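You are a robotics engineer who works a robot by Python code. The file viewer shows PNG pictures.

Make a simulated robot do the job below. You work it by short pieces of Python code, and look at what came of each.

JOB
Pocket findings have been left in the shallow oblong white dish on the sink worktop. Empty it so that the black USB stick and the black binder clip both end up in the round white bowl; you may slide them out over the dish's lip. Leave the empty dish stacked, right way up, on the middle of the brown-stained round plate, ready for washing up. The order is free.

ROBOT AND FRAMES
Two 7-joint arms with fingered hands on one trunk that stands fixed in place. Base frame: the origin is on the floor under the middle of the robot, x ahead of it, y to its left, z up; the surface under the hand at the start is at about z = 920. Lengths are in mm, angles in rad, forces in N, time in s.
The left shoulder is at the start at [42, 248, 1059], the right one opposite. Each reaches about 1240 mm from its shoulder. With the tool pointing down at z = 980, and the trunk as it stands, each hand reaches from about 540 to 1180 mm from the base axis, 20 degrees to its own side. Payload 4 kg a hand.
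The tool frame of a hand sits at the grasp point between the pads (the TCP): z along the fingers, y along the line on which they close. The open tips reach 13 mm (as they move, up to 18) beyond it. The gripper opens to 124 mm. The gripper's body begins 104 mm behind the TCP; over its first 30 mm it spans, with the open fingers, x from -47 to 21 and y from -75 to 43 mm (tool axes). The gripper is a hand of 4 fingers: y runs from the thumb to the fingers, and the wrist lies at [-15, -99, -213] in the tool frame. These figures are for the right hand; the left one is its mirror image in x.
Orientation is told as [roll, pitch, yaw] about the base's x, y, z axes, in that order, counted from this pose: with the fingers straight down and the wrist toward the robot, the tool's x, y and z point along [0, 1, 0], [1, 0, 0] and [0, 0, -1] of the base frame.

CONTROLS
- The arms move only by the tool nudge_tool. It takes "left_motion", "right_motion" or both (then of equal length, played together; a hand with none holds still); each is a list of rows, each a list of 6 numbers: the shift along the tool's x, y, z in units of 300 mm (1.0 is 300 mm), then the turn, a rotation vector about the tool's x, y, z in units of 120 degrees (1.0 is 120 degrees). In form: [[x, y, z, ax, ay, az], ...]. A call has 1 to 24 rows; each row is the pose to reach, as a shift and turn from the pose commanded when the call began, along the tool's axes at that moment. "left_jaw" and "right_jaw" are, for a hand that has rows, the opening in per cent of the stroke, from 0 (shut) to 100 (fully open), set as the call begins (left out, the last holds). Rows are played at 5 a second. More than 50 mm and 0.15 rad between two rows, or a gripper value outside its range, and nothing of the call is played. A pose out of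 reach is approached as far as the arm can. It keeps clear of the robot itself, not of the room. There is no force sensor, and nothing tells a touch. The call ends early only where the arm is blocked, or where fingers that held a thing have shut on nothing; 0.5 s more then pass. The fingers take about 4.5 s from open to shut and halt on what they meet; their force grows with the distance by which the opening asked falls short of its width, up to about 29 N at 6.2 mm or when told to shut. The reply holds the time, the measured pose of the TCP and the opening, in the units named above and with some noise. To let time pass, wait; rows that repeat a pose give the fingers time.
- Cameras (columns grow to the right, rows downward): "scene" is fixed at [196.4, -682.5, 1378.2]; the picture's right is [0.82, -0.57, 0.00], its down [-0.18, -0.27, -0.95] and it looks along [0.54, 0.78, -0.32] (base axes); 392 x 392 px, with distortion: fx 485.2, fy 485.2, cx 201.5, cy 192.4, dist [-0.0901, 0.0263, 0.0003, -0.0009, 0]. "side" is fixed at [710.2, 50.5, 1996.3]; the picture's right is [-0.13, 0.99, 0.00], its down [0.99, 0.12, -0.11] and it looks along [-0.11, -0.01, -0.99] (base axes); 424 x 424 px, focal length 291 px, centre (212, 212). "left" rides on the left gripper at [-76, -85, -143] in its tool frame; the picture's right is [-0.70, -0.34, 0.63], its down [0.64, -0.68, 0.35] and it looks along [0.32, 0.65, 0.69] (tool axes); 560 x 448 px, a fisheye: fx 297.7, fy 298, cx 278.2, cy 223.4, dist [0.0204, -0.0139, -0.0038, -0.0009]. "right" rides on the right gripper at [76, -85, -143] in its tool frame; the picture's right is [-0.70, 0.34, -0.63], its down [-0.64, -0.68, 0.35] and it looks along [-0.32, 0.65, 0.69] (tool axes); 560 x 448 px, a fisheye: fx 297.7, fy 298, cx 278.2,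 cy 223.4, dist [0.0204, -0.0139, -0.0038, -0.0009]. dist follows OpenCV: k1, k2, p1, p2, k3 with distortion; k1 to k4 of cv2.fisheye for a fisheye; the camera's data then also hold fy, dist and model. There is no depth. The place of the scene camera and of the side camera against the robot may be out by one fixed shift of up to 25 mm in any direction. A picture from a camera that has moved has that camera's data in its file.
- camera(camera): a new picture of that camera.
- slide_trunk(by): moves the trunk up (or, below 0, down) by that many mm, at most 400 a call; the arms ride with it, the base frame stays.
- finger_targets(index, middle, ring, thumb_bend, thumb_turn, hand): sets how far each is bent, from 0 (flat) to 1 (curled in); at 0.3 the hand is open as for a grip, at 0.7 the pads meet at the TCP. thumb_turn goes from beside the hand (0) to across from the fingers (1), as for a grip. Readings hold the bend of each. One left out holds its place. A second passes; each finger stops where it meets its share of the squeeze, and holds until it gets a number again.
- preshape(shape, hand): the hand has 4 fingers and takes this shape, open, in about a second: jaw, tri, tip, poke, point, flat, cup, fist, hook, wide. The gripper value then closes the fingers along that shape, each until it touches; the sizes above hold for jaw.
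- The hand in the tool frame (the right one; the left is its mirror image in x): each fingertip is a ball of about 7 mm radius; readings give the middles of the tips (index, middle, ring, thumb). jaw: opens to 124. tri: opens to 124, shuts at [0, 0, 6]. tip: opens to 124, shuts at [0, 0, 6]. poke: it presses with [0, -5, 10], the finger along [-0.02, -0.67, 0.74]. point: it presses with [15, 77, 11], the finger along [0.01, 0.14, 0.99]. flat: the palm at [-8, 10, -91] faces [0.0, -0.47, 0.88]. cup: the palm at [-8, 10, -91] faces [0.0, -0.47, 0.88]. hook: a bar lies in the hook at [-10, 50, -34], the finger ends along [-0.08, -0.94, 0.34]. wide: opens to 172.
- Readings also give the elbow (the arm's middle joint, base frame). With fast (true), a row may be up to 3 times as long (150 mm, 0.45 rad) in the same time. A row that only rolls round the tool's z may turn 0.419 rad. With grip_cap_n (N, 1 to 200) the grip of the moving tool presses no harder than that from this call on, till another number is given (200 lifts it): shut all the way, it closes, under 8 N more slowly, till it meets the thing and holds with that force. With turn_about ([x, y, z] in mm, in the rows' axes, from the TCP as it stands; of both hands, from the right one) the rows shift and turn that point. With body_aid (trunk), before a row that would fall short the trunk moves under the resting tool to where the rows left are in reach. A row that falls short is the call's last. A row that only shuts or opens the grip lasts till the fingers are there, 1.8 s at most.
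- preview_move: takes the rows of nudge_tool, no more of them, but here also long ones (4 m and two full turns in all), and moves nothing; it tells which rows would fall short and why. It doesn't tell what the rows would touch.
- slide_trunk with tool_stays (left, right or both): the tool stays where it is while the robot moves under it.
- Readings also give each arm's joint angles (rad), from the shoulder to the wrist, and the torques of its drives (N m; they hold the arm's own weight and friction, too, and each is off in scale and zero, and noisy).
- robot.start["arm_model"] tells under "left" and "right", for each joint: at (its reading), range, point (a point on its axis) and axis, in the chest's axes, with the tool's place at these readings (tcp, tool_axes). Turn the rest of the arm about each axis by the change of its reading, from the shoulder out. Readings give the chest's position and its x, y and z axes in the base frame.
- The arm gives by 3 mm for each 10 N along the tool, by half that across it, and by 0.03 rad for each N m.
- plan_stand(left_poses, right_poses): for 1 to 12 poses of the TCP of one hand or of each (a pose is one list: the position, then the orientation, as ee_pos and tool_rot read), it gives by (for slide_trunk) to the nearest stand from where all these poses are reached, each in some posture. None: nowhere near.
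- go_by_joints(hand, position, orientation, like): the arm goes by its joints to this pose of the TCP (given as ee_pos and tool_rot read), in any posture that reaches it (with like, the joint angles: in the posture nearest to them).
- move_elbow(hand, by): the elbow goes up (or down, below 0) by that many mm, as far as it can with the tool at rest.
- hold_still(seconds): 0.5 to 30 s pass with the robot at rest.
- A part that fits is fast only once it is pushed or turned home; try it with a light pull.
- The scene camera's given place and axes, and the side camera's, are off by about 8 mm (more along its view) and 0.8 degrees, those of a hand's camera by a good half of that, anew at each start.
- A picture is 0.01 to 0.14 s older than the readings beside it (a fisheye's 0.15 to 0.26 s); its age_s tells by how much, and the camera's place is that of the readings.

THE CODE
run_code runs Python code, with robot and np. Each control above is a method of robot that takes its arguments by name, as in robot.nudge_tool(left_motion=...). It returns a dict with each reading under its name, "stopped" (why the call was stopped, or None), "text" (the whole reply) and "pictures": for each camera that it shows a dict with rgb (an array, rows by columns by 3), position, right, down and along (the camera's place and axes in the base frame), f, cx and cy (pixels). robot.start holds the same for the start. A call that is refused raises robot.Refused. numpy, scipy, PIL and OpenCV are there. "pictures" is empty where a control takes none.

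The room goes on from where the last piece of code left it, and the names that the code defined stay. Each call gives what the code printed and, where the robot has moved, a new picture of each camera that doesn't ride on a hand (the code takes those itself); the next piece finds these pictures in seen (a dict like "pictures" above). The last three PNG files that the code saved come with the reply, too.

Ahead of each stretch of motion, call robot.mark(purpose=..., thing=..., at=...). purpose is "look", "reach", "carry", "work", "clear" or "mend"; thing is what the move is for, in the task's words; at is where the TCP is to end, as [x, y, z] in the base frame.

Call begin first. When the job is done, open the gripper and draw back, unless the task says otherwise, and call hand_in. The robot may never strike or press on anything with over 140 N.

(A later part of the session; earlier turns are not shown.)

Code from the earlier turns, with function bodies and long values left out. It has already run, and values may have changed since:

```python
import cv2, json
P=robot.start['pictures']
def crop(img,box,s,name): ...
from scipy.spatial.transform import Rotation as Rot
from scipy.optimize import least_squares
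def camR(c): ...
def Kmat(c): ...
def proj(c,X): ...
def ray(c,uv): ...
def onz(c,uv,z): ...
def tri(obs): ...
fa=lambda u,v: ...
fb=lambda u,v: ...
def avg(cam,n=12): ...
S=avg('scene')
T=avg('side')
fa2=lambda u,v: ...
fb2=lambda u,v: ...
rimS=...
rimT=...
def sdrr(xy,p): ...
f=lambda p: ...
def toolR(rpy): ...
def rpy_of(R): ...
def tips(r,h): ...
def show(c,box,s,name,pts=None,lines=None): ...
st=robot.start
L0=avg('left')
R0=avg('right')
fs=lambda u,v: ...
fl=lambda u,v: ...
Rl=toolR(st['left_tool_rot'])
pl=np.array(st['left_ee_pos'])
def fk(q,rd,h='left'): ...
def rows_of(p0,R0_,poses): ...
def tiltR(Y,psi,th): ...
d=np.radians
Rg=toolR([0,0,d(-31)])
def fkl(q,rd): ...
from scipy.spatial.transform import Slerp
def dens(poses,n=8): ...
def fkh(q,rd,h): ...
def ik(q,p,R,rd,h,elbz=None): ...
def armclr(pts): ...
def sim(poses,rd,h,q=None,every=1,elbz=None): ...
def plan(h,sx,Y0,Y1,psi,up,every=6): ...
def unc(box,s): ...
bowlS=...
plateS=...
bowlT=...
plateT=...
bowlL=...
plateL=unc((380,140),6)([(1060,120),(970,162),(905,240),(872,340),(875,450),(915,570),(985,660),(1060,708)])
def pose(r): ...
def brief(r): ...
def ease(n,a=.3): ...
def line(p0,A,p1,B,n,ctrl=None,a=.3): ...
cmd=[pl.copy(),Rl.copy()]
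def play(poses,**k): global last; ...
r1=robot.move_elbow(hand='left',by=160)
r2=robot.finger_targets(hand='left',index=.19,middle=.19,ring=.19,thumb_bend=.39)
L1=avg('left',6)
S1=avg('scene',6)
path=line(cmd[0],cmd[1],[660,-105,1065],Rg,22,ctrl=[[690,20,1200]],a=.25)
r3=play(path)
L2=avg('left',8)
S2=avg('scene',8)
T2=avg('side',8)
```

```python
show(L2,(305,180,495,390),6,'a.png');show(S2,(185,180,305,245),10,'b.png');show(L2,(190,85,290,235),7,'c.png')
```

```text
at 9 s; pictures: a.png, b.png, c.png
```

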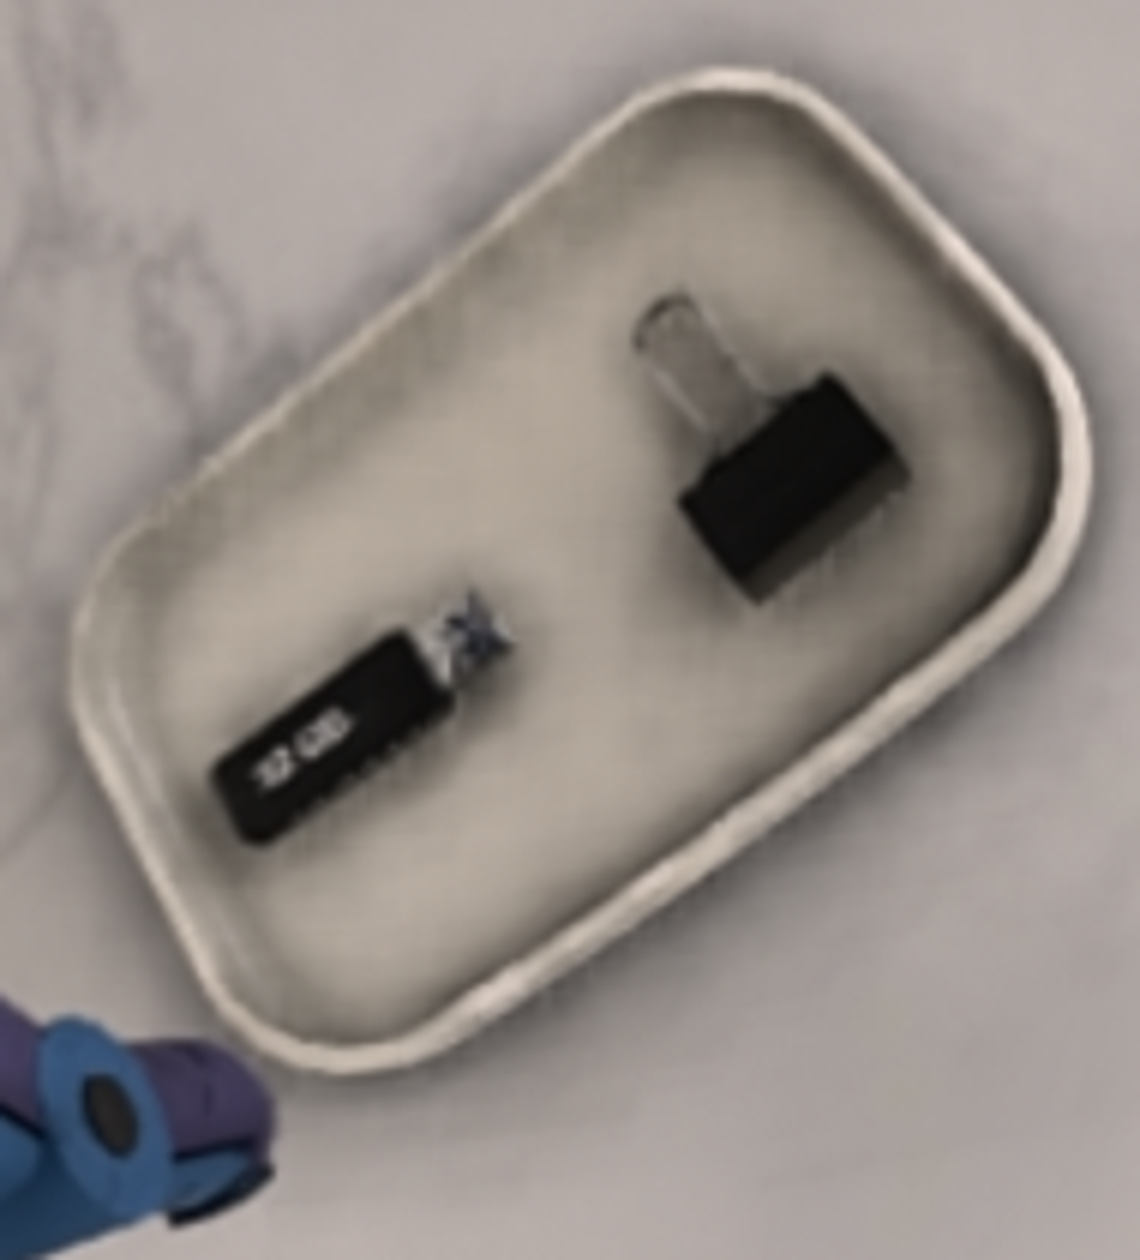

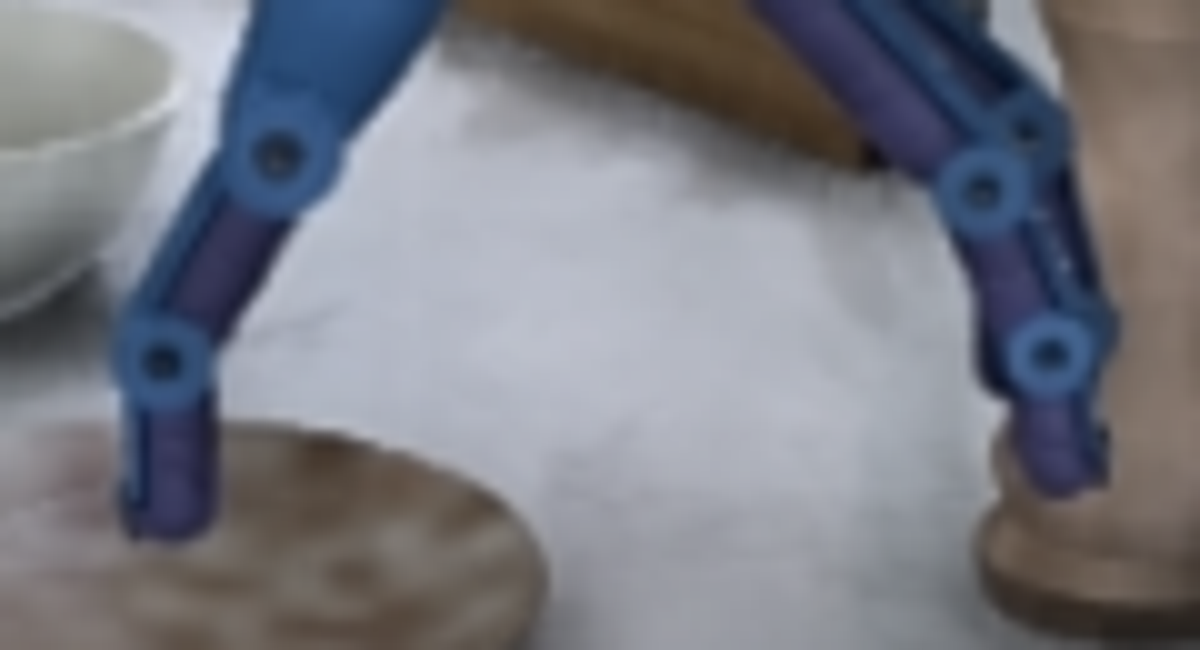

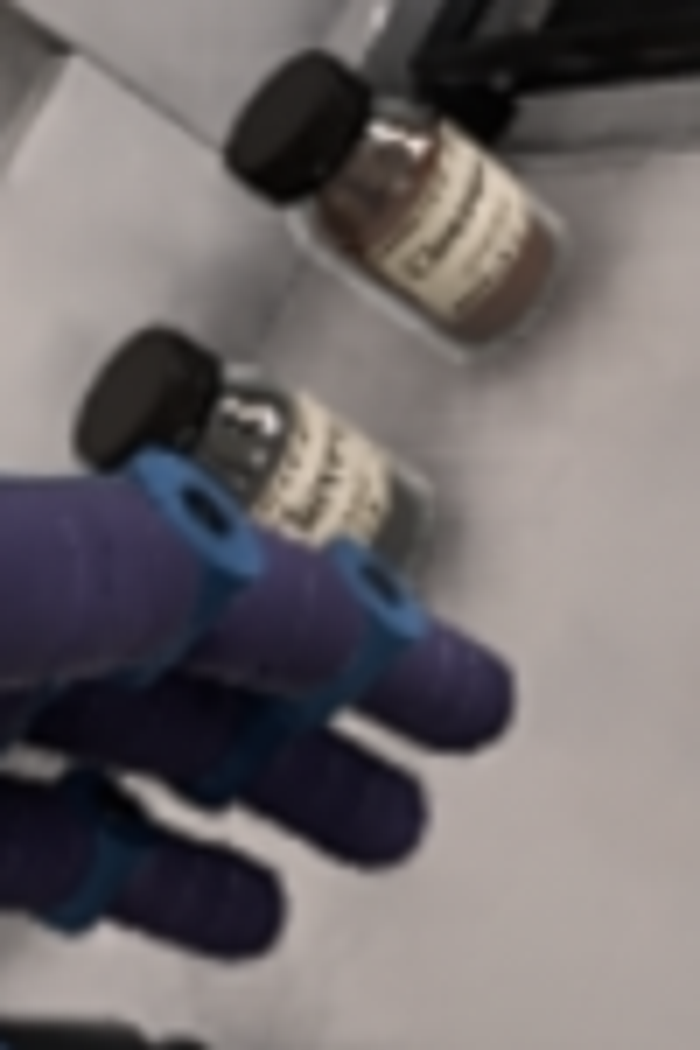

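```python
show(T,(50,290,220,400),7,'a.png');show(R0,(0,0,300,230),4,'b.png');show(L2,(170,355,290,448),8,'c.png')
```

```text
at 9 s; pictures: a.png, b.png, c.png
```

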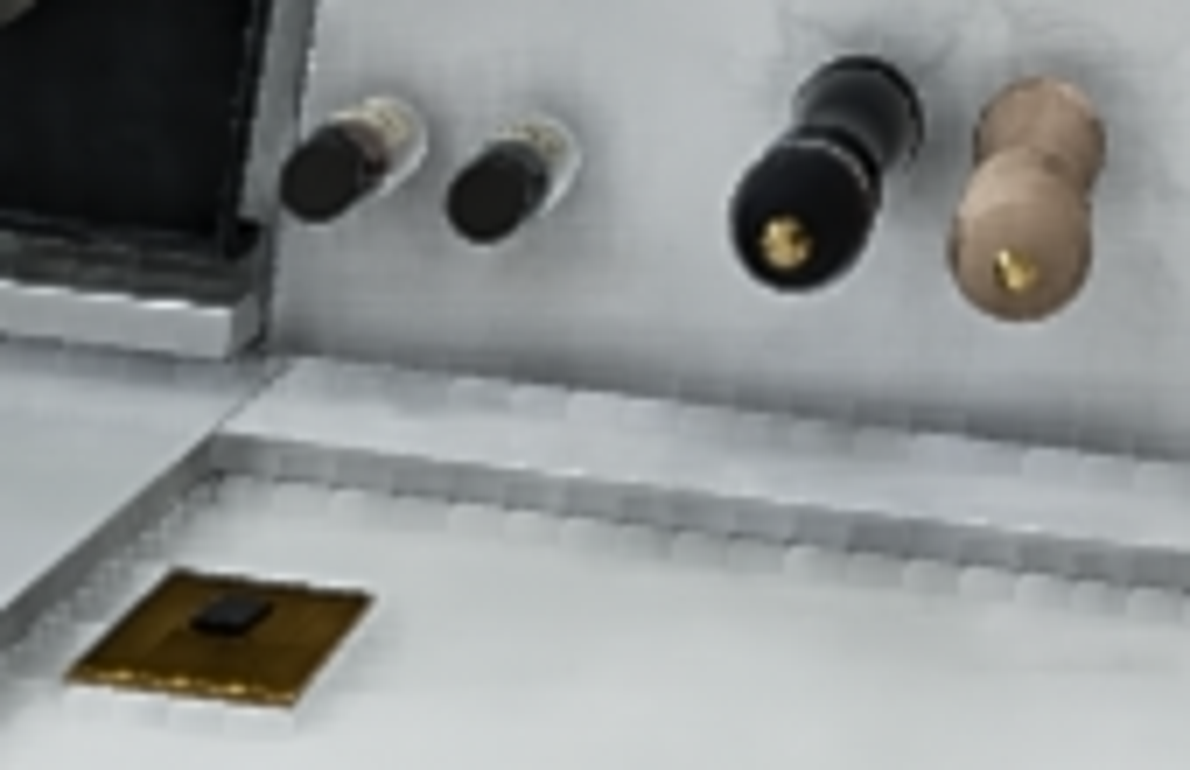

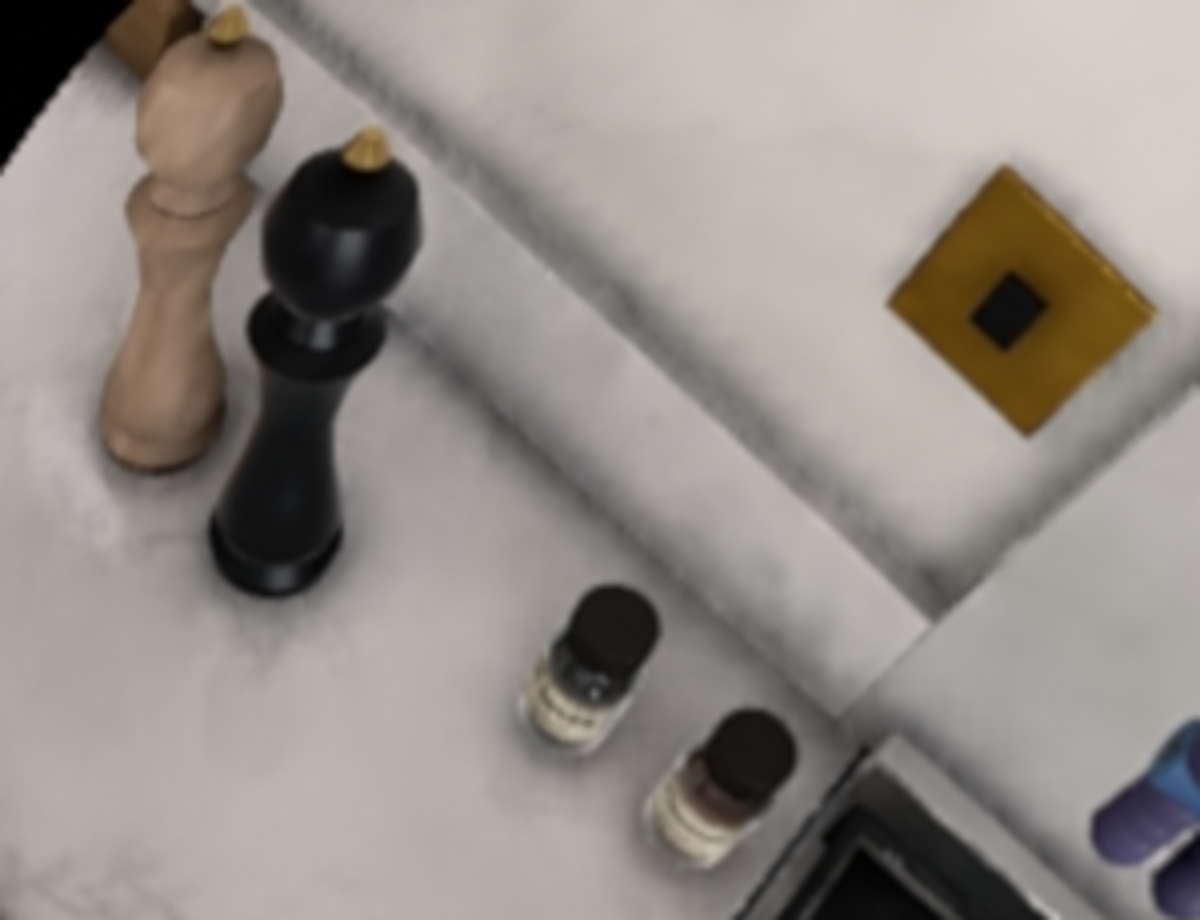

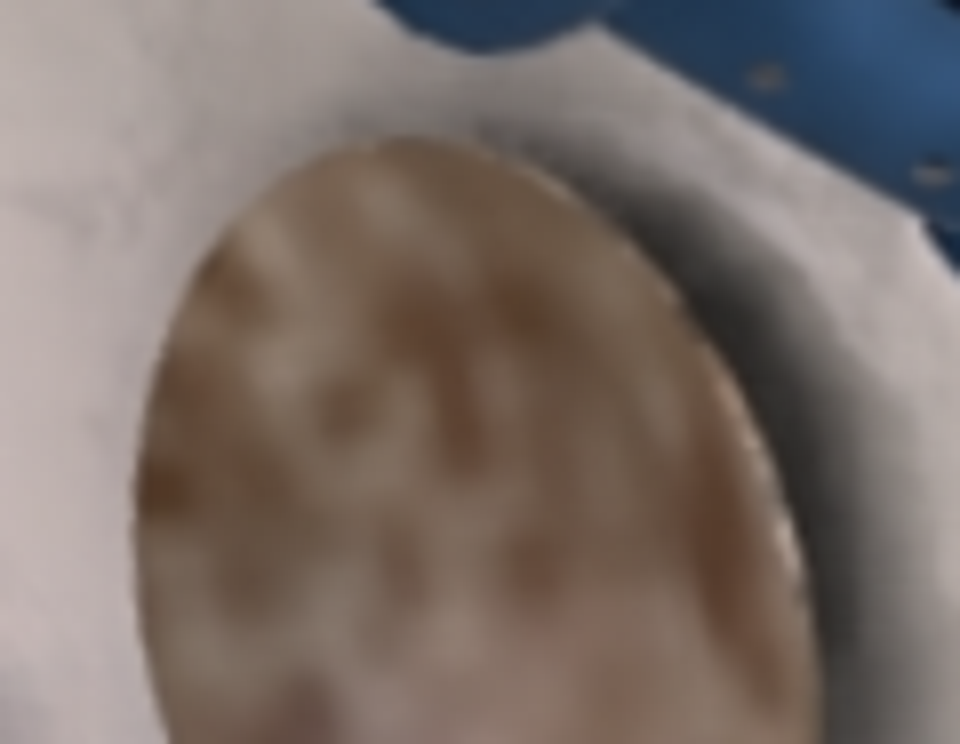

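```python
U=lambda box,s,p:unc(box,s)([p])[0]
def adj(c,x):
    c=dict(c);M=camR(c);u,_,vt=np.linalg.svd(M);M=u@vt
    c['position']=c['position']+x[:3]@M;M=Rot.from_rotvec(x[3:6]/1000).as_matrix()@M
    c['right'],c['down'],c['along']=M;return c
views={'S':(S,'S'),'T':(T,'T'),'L0':(L0,'L'),'L2':(L2,'L'),'R0':(R0,'R')}
# tool pose implied by the averaged hand-camera data
Mt=camR(P['left'])@Rl; ct=Rl.T@(P['left']['position']-pl); print(ct,Mt)
def toolof(c):
    R=camR(c).T@Mt;u,_,vt=np.linalg.svd(R);R=u@vt;return c['position']-R@ct,R
def tw(c,r): p,R=toolof(c);return p+np.array(r['left_fingertips'])@R.T
t0,t1,t2,tr=tw(L0,st),tw(L1,r2),tw(L2,r3),tips(st,'right')
print(toolof(L2)[0],rpy_of(toolof(L2)[1])*1000)
known=[('L0',t0[0],U((150,140),7,(832,465)),.5),('L0',t0[1],U((150,140),7,(728,573)),.5),('L0',t0[2],U((150,140),7,(595,645)),.5),
('L2',t2[0],U((190,85),7,(456,695)),.5),('L2',t2[1],U((190,85),7,(372,815)),.5),('L2',t2[2],U((190,85),7,(228,904)),.5),
('L2',t2[3],U((305,180),6,(192,1122)),1),('L0',t0[3],U((220,290),7,(868,700)),1.5),
('S',t2[3],U((185,180),10,(170,493)),.4),('S',t2[0],U((185,180),10,(1057,455)),.4),
('S',t0[3],fs(228,595),.5),('S',t0[0],fs(626,586),.5),('S',t1[3],fs(263,594),.5),('S',t1[0],fs(680,553),.5),
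('T',tr[0],U((0,180),8,(338,785)),.7),('T',tr[3],U((0,180),8,(385,345)),.7),('T',t0[0],U((334,230),8,(203,750)),.7),('T',t0[3],U((334,230),8,(270,303)),.7)]
marks={'millb':[('S',U((0,0),3,(1015,451))),('T',U((50,290),7,(787,242))),('R0',U((0,0),4,(367,150)))],
'millw':[('S',U((160,100),4,(576,166))),('T',U((50,290),7,(1017,268))),('R0',U((0,0),4,(228,25))),('L0',fl(1017,14))],
'cap1':[('T',U((50,290),7,(317,184))),('R0',U((0,0),4,(754,748))),('L2',U((190,85),7,(282,112)))],
'cap2':[('T',U((50,290),7,(484,206))),('R0',U((0,0),4,(617,624))),('L2',U((190,85),7,(130,393)))],
'sw':[('T',U((50,290),7,(230,613))),('R0',U((0,0),4,(1009,311))),('L2',fl(241,170))],
'label':[('S',fa2(420,232)),('T',fb2(638,590)),('L2',U((305,180),6,(302,750)))],
'plug':[('S',fa2(447,335)),('T',fb2(531,510)),('L2',U((305,180),6,(462,637)))],
'sinkc':[('S',U((0,0),3,(258,653))),('L0',fl(963,822)),('T',U((200,225),9,(1045,28)))]}
rimL2=unc((305,180),6)([(730,80),(800,97),(870,170),(960,260),(1035,340),(1068,420),(1060,520),(1010,595),(900,682),(760,790),(620,890),(490,980),(400,1045),(330,1058),(260,1028),(205,950),(150,850),(95,740),(80,660),(105,570),(200,478),(320,378),(440,275),(560,170),(650,100)])
plateL2=unc((170,355),8)([(168,735),(137,600),(135,480),(160,350),(220,238),(300,168),(400,137),(500,152),(600,212),(690,310),(760,430),(805,570),(823,700)])
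circ={'bowl':[('S',bowlS),('T',bowlT),('L0',bowlL)],'plate':[('S',plateS),('T',plateT),('L0',plateL),('L2',plateL2)]}
rims=[('S',rimS),('T',rimT),('L2',rimL2)]
def BA():
    mk=list(marks);hv=[v for v in views if v[0]=='L']
    x0=np.r_[np.zeros(24),[830,354,977,73],[760,134,934,84],[658,-143,1.03,166,106,27,934],np.concatenate([tri([(views[v][0],u) for v,u in marks[m]])[0] for m in mk]),np.zeros(6*len(hv))]
    def cams(x):
        o={v:adj(c,x[6*'STLR'.index(k):][:6]) for v,(c,k) in views.items()}
        for i,v in enumerate(hv): o[v]=adj(o[v],x[39+3*len(mk)+6*i:][:6])
        return o
    def f(x,parts=False):
        C=cams(x);o={}
        o['prior']=np.r_[x[:24]/np.r_[[12]*3,[10]*3,[12]*3,[10]*3,[3.5]*3,[6]*3,[3.5]*3,[6]*3],x[39+3*len(mk):]/np.tile([.4]*3+[1]*3,len(hv))]
        o['known']=np.concatenate([(proj(C[v],X)[0]-u)/s for v,X,u,s in known])
        o['marks']=np.concatenate([(proj(C[v],x[39+3*i:][:3])[0]-u)/.6 for i,m in enumerate(mk) for v,u in marks[m]])
        for j,n in enumerate(circ):
            p=x[24+4*j:][:4];o[n]=np.concatenate([np.linalg.norm(onz(C[v],u,p[2])[:,:2]-p[:2],axis=1)-p[3] for v,u in circ[n]])/1.5
        p=x[32:39];o['dish']=np.concatenate([sdrr(onz(C[v],u,p[6])[:,:2],p) for v,u in rims])/1.0
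        return o if parts else np.concatenate(list(o.values()))
    s=least_squares(f,x0,loss='soft_l1');x=s.x;sd=np.sqrt(np.diag(np.linalg.inv(s.jac.T@s.jac)))
    print({k:round(float(v.std()),2) for k,v in f(x,True).items()});print(x[:24].reshape(4,6))
    print('bowl',x[24:28],'plate',x[28:32],'dish',x[32:39],np.degrees(x[34]),sd[32:39])
    for i,m in enumerate(mk):print(m,x[39+3*i:][:3])
    print(f(x,True)['known'])
    return x,cams(x)
X,C=BA()
def rect(c,xs,ys,z):
    G=np.stack(np.meshgrid(xs,ys,indexing='ij'),-1).reshape(-1,2);uv=proj(c,np.c_[G,np.full(len(G),z)]).reshape(len(xs),len(ys),2).astype(np.float32)
    return cv2.remap(c['rgb'],uv[...,0],uv[...,1],cv2.INTER_CUBIC)
def bp(im): g=im.astype(np.float32).mean(2);return cv2.GaussianBlur(g,(0,0),1.5)-cv2.GaussianBlur(g,(0,0),6)
xs=np.arange(742,800);ys=np.arange(-230,-120)
for z in range(910,927): print(z,round(np.corrcoef(bp(rect(C['S'],xs,ys,z)).ravel(),bp(rect(C['L2'],xs,ys,z)).ravel())[0,1],3),end='; ')
```

```text
[ -75.43  -85.45 -142.47] [[-0.7  -0.33  0.63]
 [ 0.64 -0.68  0.35]
 [ 0.31  0.65  0.69]]
[ 659.33 -104.6  1067.53] [   7.1     1.59 -541.24]
{'prior': 0.53, 'known': 1.04, 'marks': 0.57, 'bowl': 0.69, 'plate': 1.07, 'dish': 0.62}
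[[-9.1  -1.53  3.21  0.58 -6.76  0.05]
 [-7.11 -8.51 -3.47  5.28 -5.9  -7.38]
 [ 0.13  3.31 -0.73 -2.51 -8.56 -3.36]
 [ 2.61 -0.21 -1.42 -1.07 -2.27 -0.43]]
bowl [829.51 352.46 977.66  72.37] plate [756.34 131.57 937.76  84.95] dish [ 653.71 -144.49    1.03  165.02  105.39   27.46  936.66] 58.7799931191618 [0.75 0.49 0.01 0.68 0.54 1.05 0.9 ]
millb [ 949.74  -66.85 1147.62]
millw [ 948.92   26.45 1148.48]
cap1 [ 989.39 -308.99 1004.32]
cap2 [ 990.32 -229.85 1003.05]
sw [1109.05 -259.98 1164.98]
label [ 680.22 -101.06  933.32]
plug [ 662.63 -129.18  932.44]
sinkc [608.65 428.11 917.59]
[-0.03 -0.33  1.22 -4.43  0.01  0.78  1.69 -0.21 -0.87  0.32 -0.32  0.53
 -1.13  0.73 -0.93 -0.31 -0.84  1.07  0.89  1.26 -0.42 -0.06 -0.23 -0.16
 -0.46 -1.3  -0.26 -0.97 -0.71  0.11 -1.26 -0.21  1.25 -0.06  0.09 -0.65]
910 0.129; 911 0.074; 912 -0.002; 913 -0.072; 914 -0.102; 915 -0.069; 916 0.04; 917 0.223; 918 0.455; 919 0.692; 920 0.869; 921 0.93; 922 0.858; 923 0.678; 924 0.444; 925 0.221; 926 0.043;
at 9 s; pictures: none, as the robot has not moved
```

```python
dc=X[32:34].copy();da=X[34]
Rg0=toolR([0,0,da-np.pi/2]);Rg=Rg0@Rot.from_rotvec([0,d(-3),0]).as_matrix()
pg=np.r_[dc,933.5]-10.5*Rg0[:,1]-2*Rg0[:,0];print(pg,rpy_of(Rg))
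robot.mark(purpose='reach',thing='shallow oblong white dish',at=[float(v) for v in pg])
path=line(cmd[0],cmd[1],pg,Rg,13,ctrl=[pg+[0,0,100],pg+[0,0,60],pg+[0,0,25]],a=.3)
r4=play(path,grip_cap_n=20)
L3=avg('left',8);S3=avg('scene',8)
print(tips(r4,'left'),toolof(L3)[0])
def rr(p,grow=0,z=None):
    cx,cy,a,L,W,r=p[:6];o=[]
    for k,(sx,sy) in enumerate([(1,1),(-1,1),(-1,-1),(1,-1)]):
        for t in np.linspace(0,np.pi/2,8)+k*np.pi/2:o.append([sx*(L/2-r)+(r+grow)*np.cos(t),sy*(W/2-r)+(r+grow)*np.sin(t)])
    o=np.array(o+o[:1]);o=np.vstack([np.linspace(u,v,max(2,int(np.linalg.norm(u-v)/4)),endpoint=False) for u,v in zip(o[:-1],o[1:])]+[o[:1]])
    o=o@np.array([[np.cos(a),np.sin(a)],[-np.sin(a),np.cos(a)]])+[cx,cy]
    return np.c_[o,np.full(len(o),p[6] if z is None else z)]
aS=lambda c:adj(c,X[0:6]);aT=lambda c:adj(c,X[6:12]);aL=lambda c:adj(c,X[12:18])
show(aS(S3),(180,250,320,360),8,'a.png',tips(r4,'left'),[rr(X[32:39])]);show(aL(L3),(0,0,560,448),2,'b.png',tips(r4,'left'),[rr(X[32:39])])
```

```text
[ 643.7  -140.76  933.5 ] [-0.05  0.   -0.54]
stopped None t 12.4
  ee_pos [643.6, -140.9, 935.6]
  tool_rot [-0.046, -0.004, -0.545]
  width 140.1
  bend [0.19, 0.19, 0.19, 0.39, 0.98]
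  fingertips [[-10.4, 89.5, -2.9], [10.1, 93.4, 3.0], [27.4, 89.6, -5.9], [-0.6, -65.2, 2.0]]
  joint angles [1.97, 0.393, -1.63, 1.967, 1.213, -1.168, 1.169]
  joint torques [26.54, -3.28, 20.2, -2.53, -0.11, -0.14, 0.08]
  elbow [524.6, 413.6, 1172.3]
[[ 714.81 -196.06  939.33]
 [ 728.64 -180.82  932.51]
 [ 734.53 -163.7   940.59]
 [ 587.49 -107.69  933.37]] [ 642.41 -141.56  935.65]
at 12 s; pictures: scene, side, a.png, b.png
```

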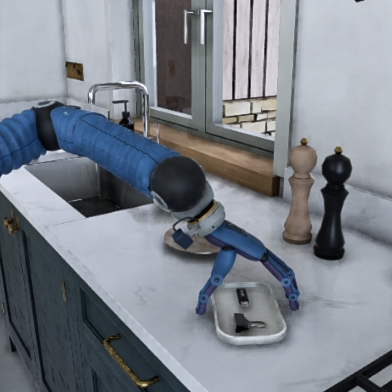

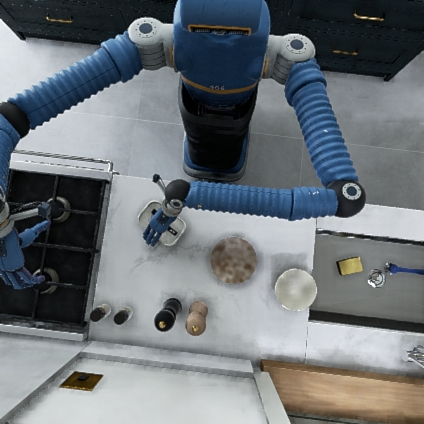

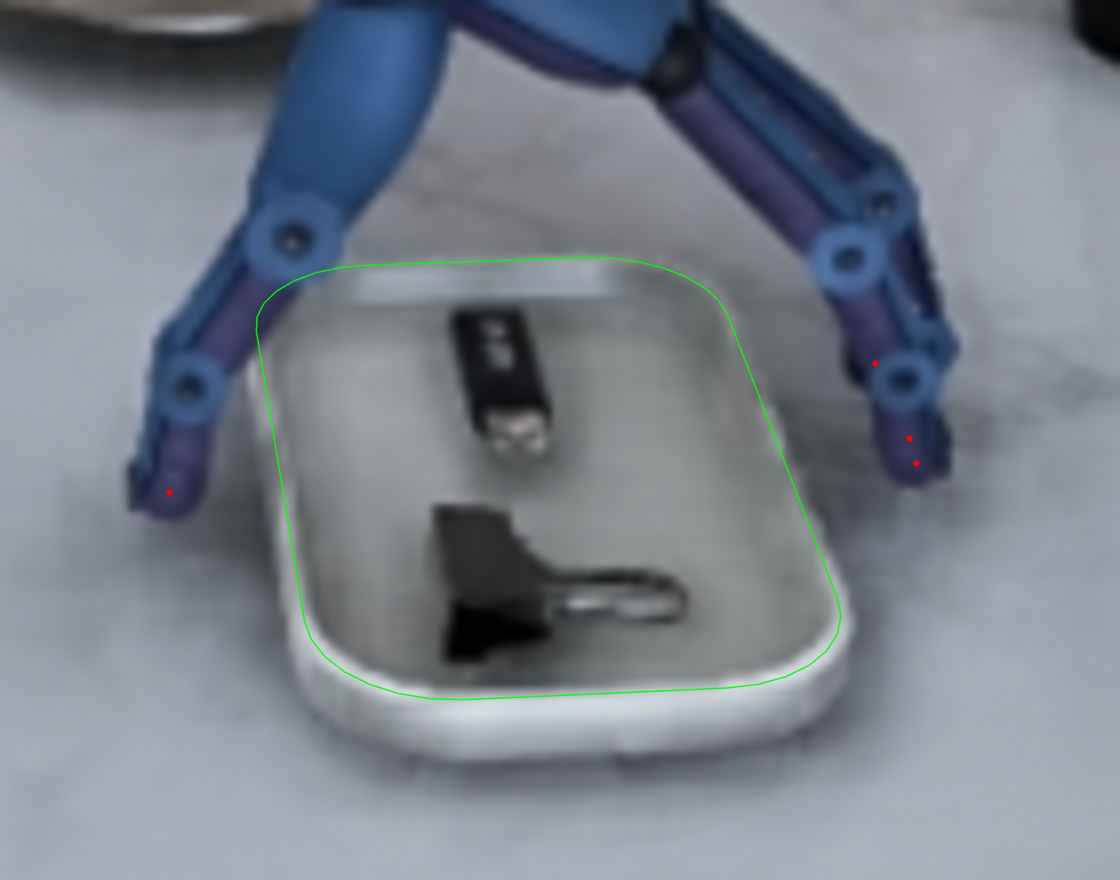

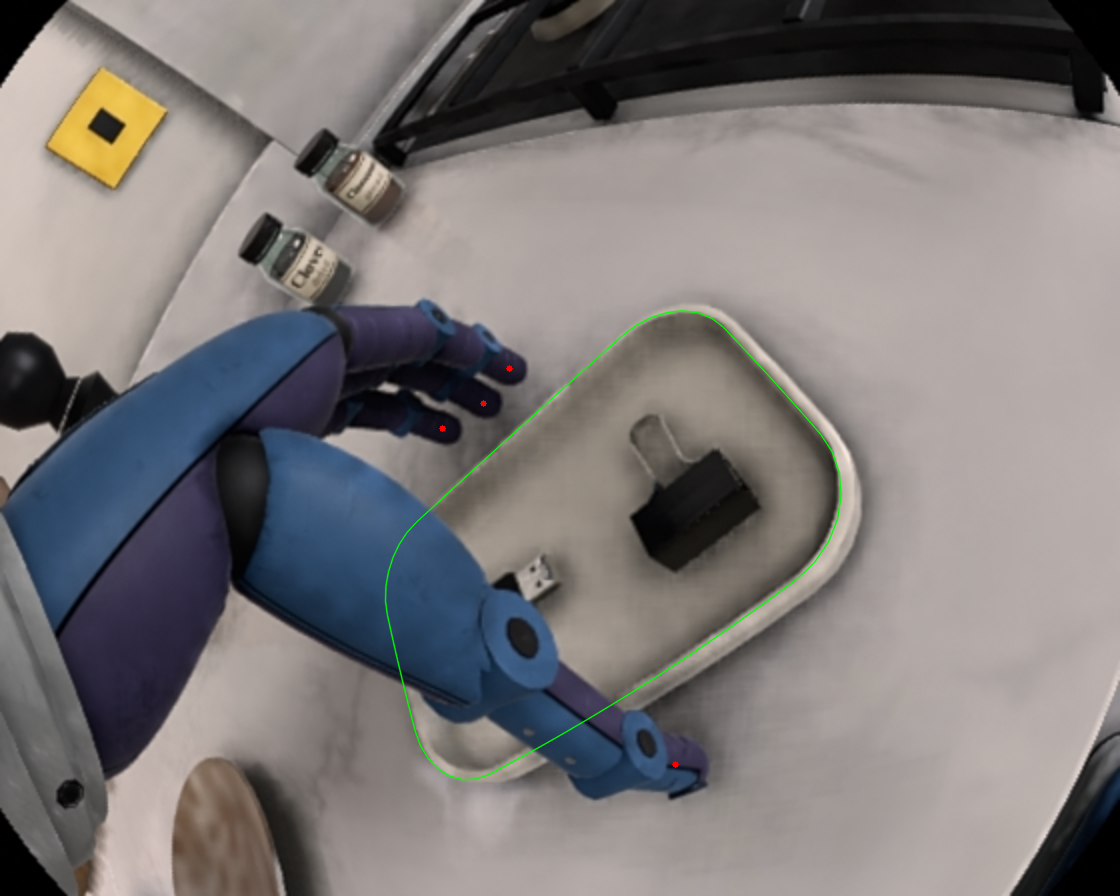

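```python
a=S2['rgb'][300:350,225:292].astype(np.float32).mean(2);b=S3['rgb'][300:350,225:292].astype(np.float32).mean(2)
print(cv2.phaseCorrelate(a,b,cv2.createHanningWindow(a.shape[::-1],cv2.CV_32F)))
print(r4['text'])
for nm,A_,B_,xs,ys in [('L3-L2 far vein',aL(L3),C['L2'],np.arange(500,640),np.arange(-350,-300)),('L3-S',aL(L3),C['S'],np.arange(500,640),np.arange(-335,-300))]:
    print(nm,[(z,round(np.corrcoef(bp(rect(A_,xs,ys,z)).ravel(),bp(rect(B_,xs,ys,z)).ravel())[0,1],2)) for z in range(914,932)])
show(L3,(195,140,445,410),4,'a.png');show(L3,(10,20,280,240),4,'b.png')
```

```text
((-0.04495243062071097, 0.10885920833847962), 0.9789631740252177)
time: 12.4
left_ee_pos: [643.6, -140.9, 935.6]
left_tool_rot: [-0.046, -0.004, -0.545]
left_width: 140.1
left_shape: fingers
left_bend: [0.19, 0.19, 0.19, 0.39, 0.98]
left_fingertips: [[-10.4, 89.5, -2.9], [10.1, 93.4, 3.0], [27.4, 89.6, -5.9], [-0.6, -65.2, 2.0]]
left_joint angles: [1.97, 0.393, -1.63, 1.967, 1.213, -1.168, 1.169]
left_joint torques: [26.54, -3.28, 20.2, -2.53, -0.11, -0.14, 0.08]
left_elbow: [524.6, 413.6, 1172.3]
right_ee_pos: [771.9, -375.6, 1266.0]
right_tool_rot: [0.0, 0.003, -0.001]
right_width: 123.8
right_shape: jaw
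right_bend: [0.3, 0.3, 0.3, 0.3, 0.98]
right_fingertips: [[8.6, 68.8, 4.9], [-8.9, 68.7, 4.3], [-26.8, 69.6, -0.1], [0.4, -68.8, 0.9]]
right_joint angles: [1.929, 0.831, -0.949, 1.543, -1.888, 1.827, -2.567]
right_joint torques: [27.07, -7.78, 5.98, 0.18, -0.63, -0.66, 0.79]
right_elbow: [406.0, -611.0, 1151.0]
left joints allow a turn about the tool's z of: [3.84, -2.618]
trunk travel left (down, up): [-222.0, 255.0]
chest position: [10.4, -3.2, 1060.3]
chest axes: [[0.9863, 0.0004, -0.165], [0.0, 1.0, 0.0023], [0.165, -0.0023, 0.9863]]
L3-L2 far vein [(914, np.float64(-0.24)), (915, np.float64(-0.24)), (916, np.float64(-0.24)), (917, np.float64(-0.24)), (918, np.float64(-0.24)), (919, np.float64(-0.24)), (920, np.float64(-0.24)), (921, np.float64(-0.23)), (922, np.float64(-0.23)), (923, np.float64(-0.23)), (924, np.float64(-0.23)), (925, np.float64(-0.19)), (926, np.float64(-0.08)), (927, np.float64(0.01)), (928, np.float64(0.02)), (929, np.float64(-0.01)), (930, np.float64(-0.06)), (931, np.float64(-0.11))]
L3-S [(914, np.float64(-0.03)), (915, np.float64(-0.04)), (916, np.float64(-0.04)), (917, np.float64(-0.03)), (918, np.float64(-0.02)), (919, np.float64(-0.01)), (920, np.float64(0.0)), (921, np.float64(0.01)), (922, np.float64(0.02)), (923, np.float64(0.02)), (924, np.float64(0.02)), (925, np.float64(0.01)), (926, np.float64(0.01)), (927, np.float64(0.01)), (928, np.float64(0.01)), (929, np.float64(0.02)), (930, np.float64(0.02)), (931, np.float64(0.02))]
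at 12 s; pictures: a.png, b.png
```

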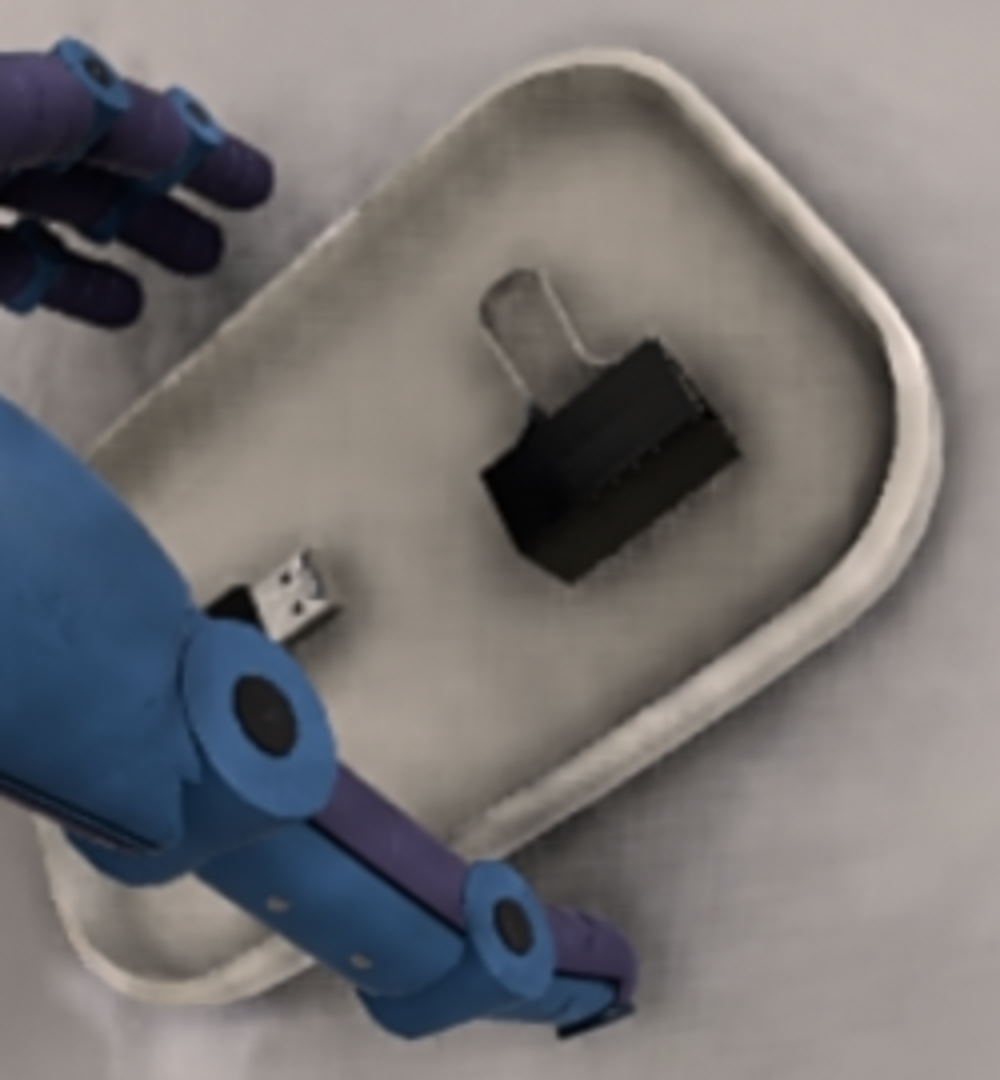

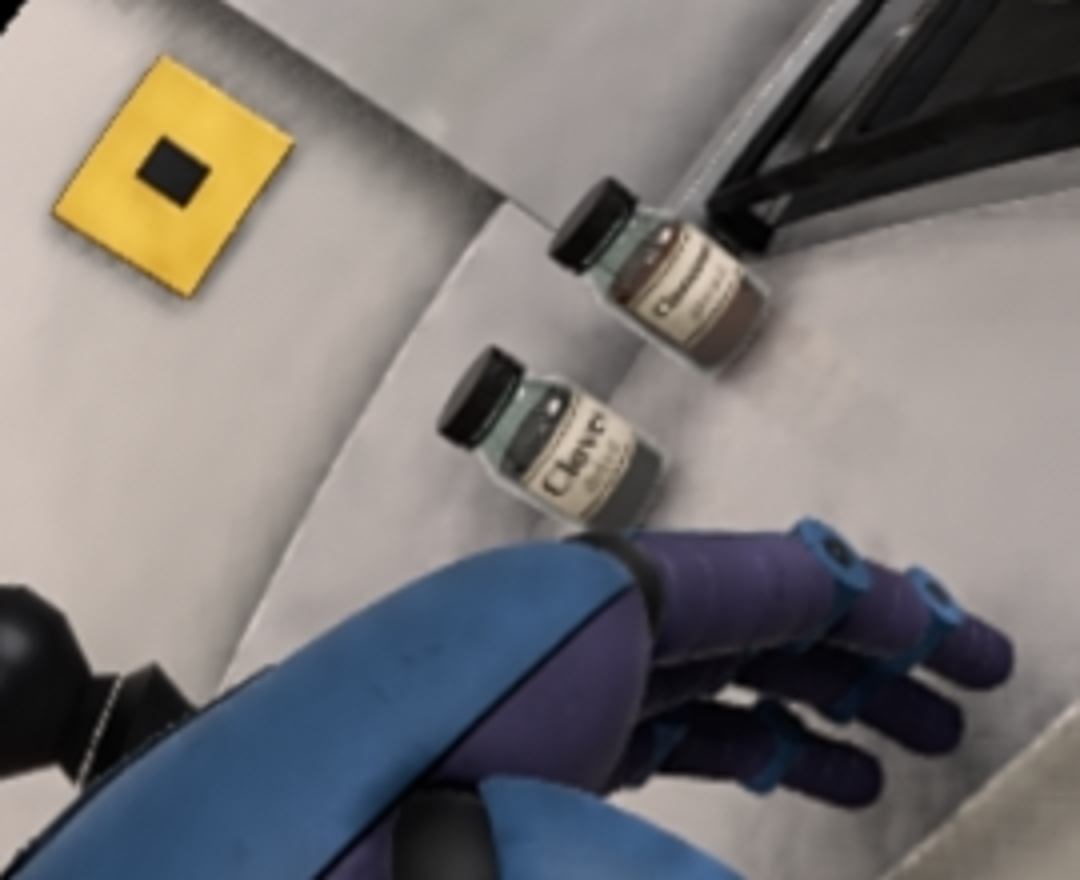

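```python
views['L3']=(L3,'L');t3=tw(L3,r4)
known+=[('S',t3[3],U((180,250),8,(170,483)),.4),('S',t3[0],U((180,250),8,(908,452)),.4),('L3',t3[3],U((195,140),4,(583,962)),1)]
marks['sw'].append(('L3',U((10,20),4,(173,171))));marks['cap1'].append(('L3',U((10,20),4,(580,216))));marks['cap2'].append(('L3',U((10,20),4,(467,388))));marks['plug'].append(('L3',U((195,140),4,(293,595))))
rimL3=unc((195,140),4)([(100,448),(200,360),(340,232),(450,130),(520,78),(600,56),(660,74),(740,160),(820,250),(885,318),(906,385),(898,470),(865,545),(800,606),(700,678),(600,745),(480,828),(220,982),(140,980),(80,935),(48,860)])
rims.append(('L3',rimL3))
circ['plate'].append(('L3',unc((0,0),2)([(174,880),(174,820),(188,775),(215,757),(245,778),(268,830),(282,885)])))
X,C=BA()
print(t3, toolof(L3)[0])
p,R=toolof(L3);print('dish in tool',(np.r_[X[32:34],X[38]]-p)@R)
xs=np.arange(742,800);ys=np.arange(-230,-120)
for z in range(917,925): print(z,round(np.corrcoef(bp(rect(C['S'],xs,ys,z)).ravel(),bp(rect(C['L2'],xs,ys,z)).ravel())[0,1],3),end='; ')
show(C['S'],(200,270,300,355),10,'a.png',None,[rr(X[32:39],2,X[38]-1.5),rr(X[32:39],0,926),rr(X[32:39],-4,921)])
show(C['L3'],(195,140,445,410),4,'b.png',None,[rr(X[32:39],2,X[38]-1.5),rr(X[32:39],0,926),rr(X[32:39],-4,921)])
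```

```text
{'prior': 0.81, 'known': 1.05, 'marks': 0.58, 'bowl': 0.66, 'plate': 1.09, 'dish': 0.63}
[[-10.95  -2.49  -2.09   2.2   -8.64   0.1 ]
 [ -6.75  -8.84  -3.9    5.65  -5.27  -7.75]
 [ -0.04   3.72  -1.23  -2.75  -8.13  -1.79]
 [  3.31   0.03  -1.14  -0.27  -2.53  -0.52]]
bowl [829.85 352.46 976.49  72.54] plate [756.54 131.38 936.57  84.97] dish [ 653.75 -145.13    1.03  165.86  105.8    27.75  934.99] 58.87168171191094 [0.55 0.38 0.   0.61 0.46 0.94 0.63]
millb [ 950.27  -67.79 1147.5 ]
millw [ 949.38   25.58 1148.3 ]
cap1 [ 989.8  -310.25 1003.92]
cap2 [ 990.44 -230.82 1003.07]
sw [1110.   -260.96 1164.52]
label [ 680.45 -101.38  931.62]
plug [ 662.85 -130.06  930.09]
sinkc [608.31 428.29 916.21]
[ 0.17 -0.61  1.46 -4.75  0.3   0.42  1.03  0.04 -1.55  0.49 -0.97  0.59
 -1.81  0.39 -0.98 -0.69 -0.37 -0.06 -0.21  0.19 -0.12  0.04 -0.39 -0.1
 -0.2  -1.2  -0.48 -0.89 -0.36  0.13 -0.97 -0.11  1.27 -0.17  0.1  -0.72
 -0.85  0.88  0.8   2.15  0.05  0.19]
[[ 713.67 -196.65  939.11]
 [ 727.48 -181.38  932.29]
 [ 733.37 -164.28  940.4 ]
 [ 586.26 -108.4   933.61]] [ 642.41 -141.56  935.65]
dish in tool [ 2.84 11.55  0.54]
917 0.672; 918 0.855; 919 0.929; 920 0.869; 921 0.699; 922 0.47; 923 0.241; 924 0.061;
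at 12 s; pictures: a.png, b.png
```

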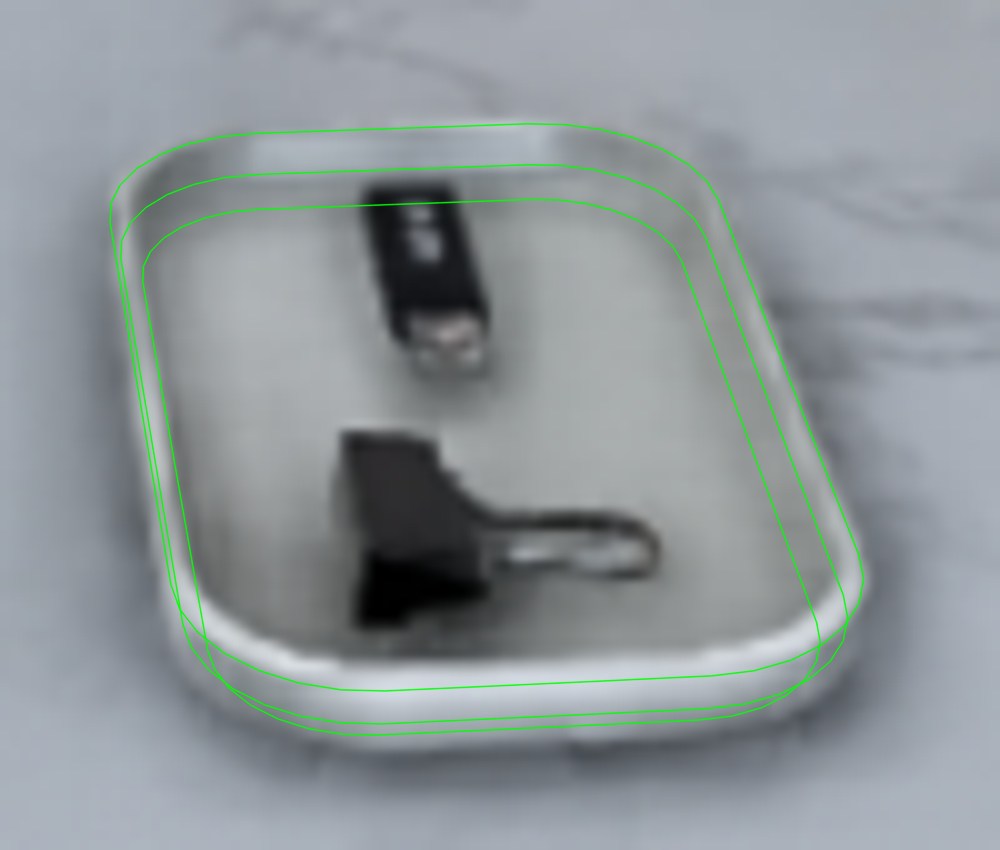

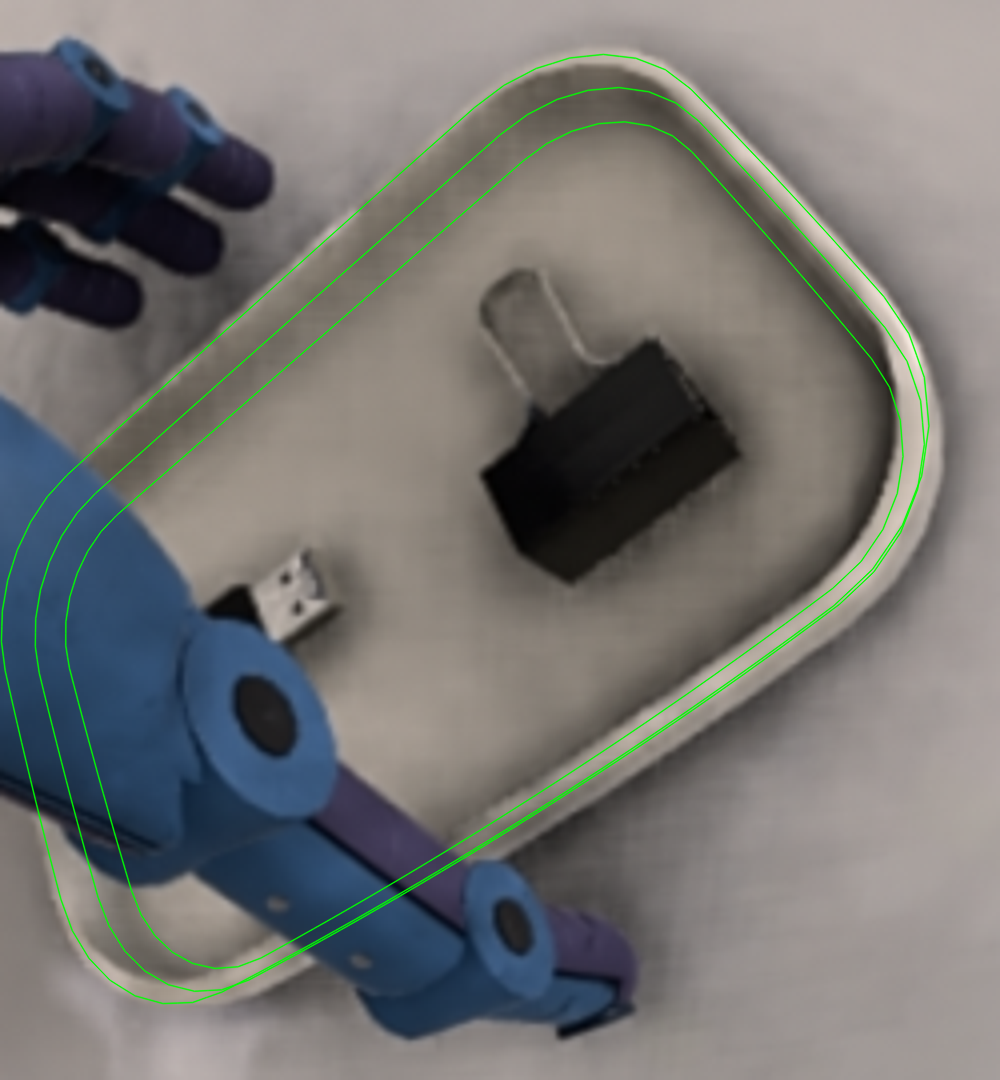

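```python
pg2=pg+[0,0,-3]
robot.mark(purpose='reach',thing='shallow oblong white dish',at=[float(v) for v in pg2])
r5=play([(pg2,Rg)])
r6=robot.finger_targets(hand='left',index=.38,middle=.38,ring=.38,thumb_bend=.62);brief(r6)
L4=avg('left',6);S4=avg('scene',6)
print(tips(r6,'left'),toolof(L4)[0])
show(aS(S4),(180,250,320,360),8,'a.png',tips(r6,'left'),[rr(X[32:39])]);show(aL(L4),(175,120,465,430),3,'b.png',tw(L4,r6),[rr(X[32:39])])
```

```text
stopped None t 13.0
  ee_pos [644.3, -139.2, 932.0]
  tool_rot [-0.046, -0.004, -0.545]
  width 140.1
  bend [0.19, 0.19, 0.19, 0.39, 0.98]
  fingertips [[-10.4, 89.5, -2.9], [10.1, 93.4, 3.0], [27.4, 89.6, -5.9], [-0.6, -65.2, 2.0]]
  joint angles [1.967, 0.396, -1.632, 1.97, 1.208, -1.166, 1.171]
  joint torques [27.21, -2.51, 20.57, -1.63, -0.04, -0.11, 0.09]
  elbow [524.4, 416.3, 1167.0]
stopped None t 14.3
  ee_pos [645.3, -139.9, 935.3]
  tool_rot [-0.05, -0.015, -0.542]
  width 107.5
  bend [0.33, 0.31, 0.33, 0.33, 0.98]
  fingertips [[-8.3, 65.8, 5.5], [9.3, 67.5, 7.5], [25.5, 65.8, 2.1], [-2.2, -58.4, 5.8]]
  joint angles [1.965, 0.4, -1.628, 1.972, 1.203, -1.161, 1.173]
  joint torques [23.91, -2.53, 16.1, 0.12, 1.06, -0.88, 0.02]
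  elbow [520.9, 416.1, 1167.7]
[[ 697.31 -181.22  931.21]
 [ 707.82 -167.14  928.36]
 [ 714.79 -152.14  932.92]
 [ 594.07 -111.95  928.74]] [ 645.36 -140.2   935.07]
at 14 s; pictures: scene, side, a.png, b.png
```

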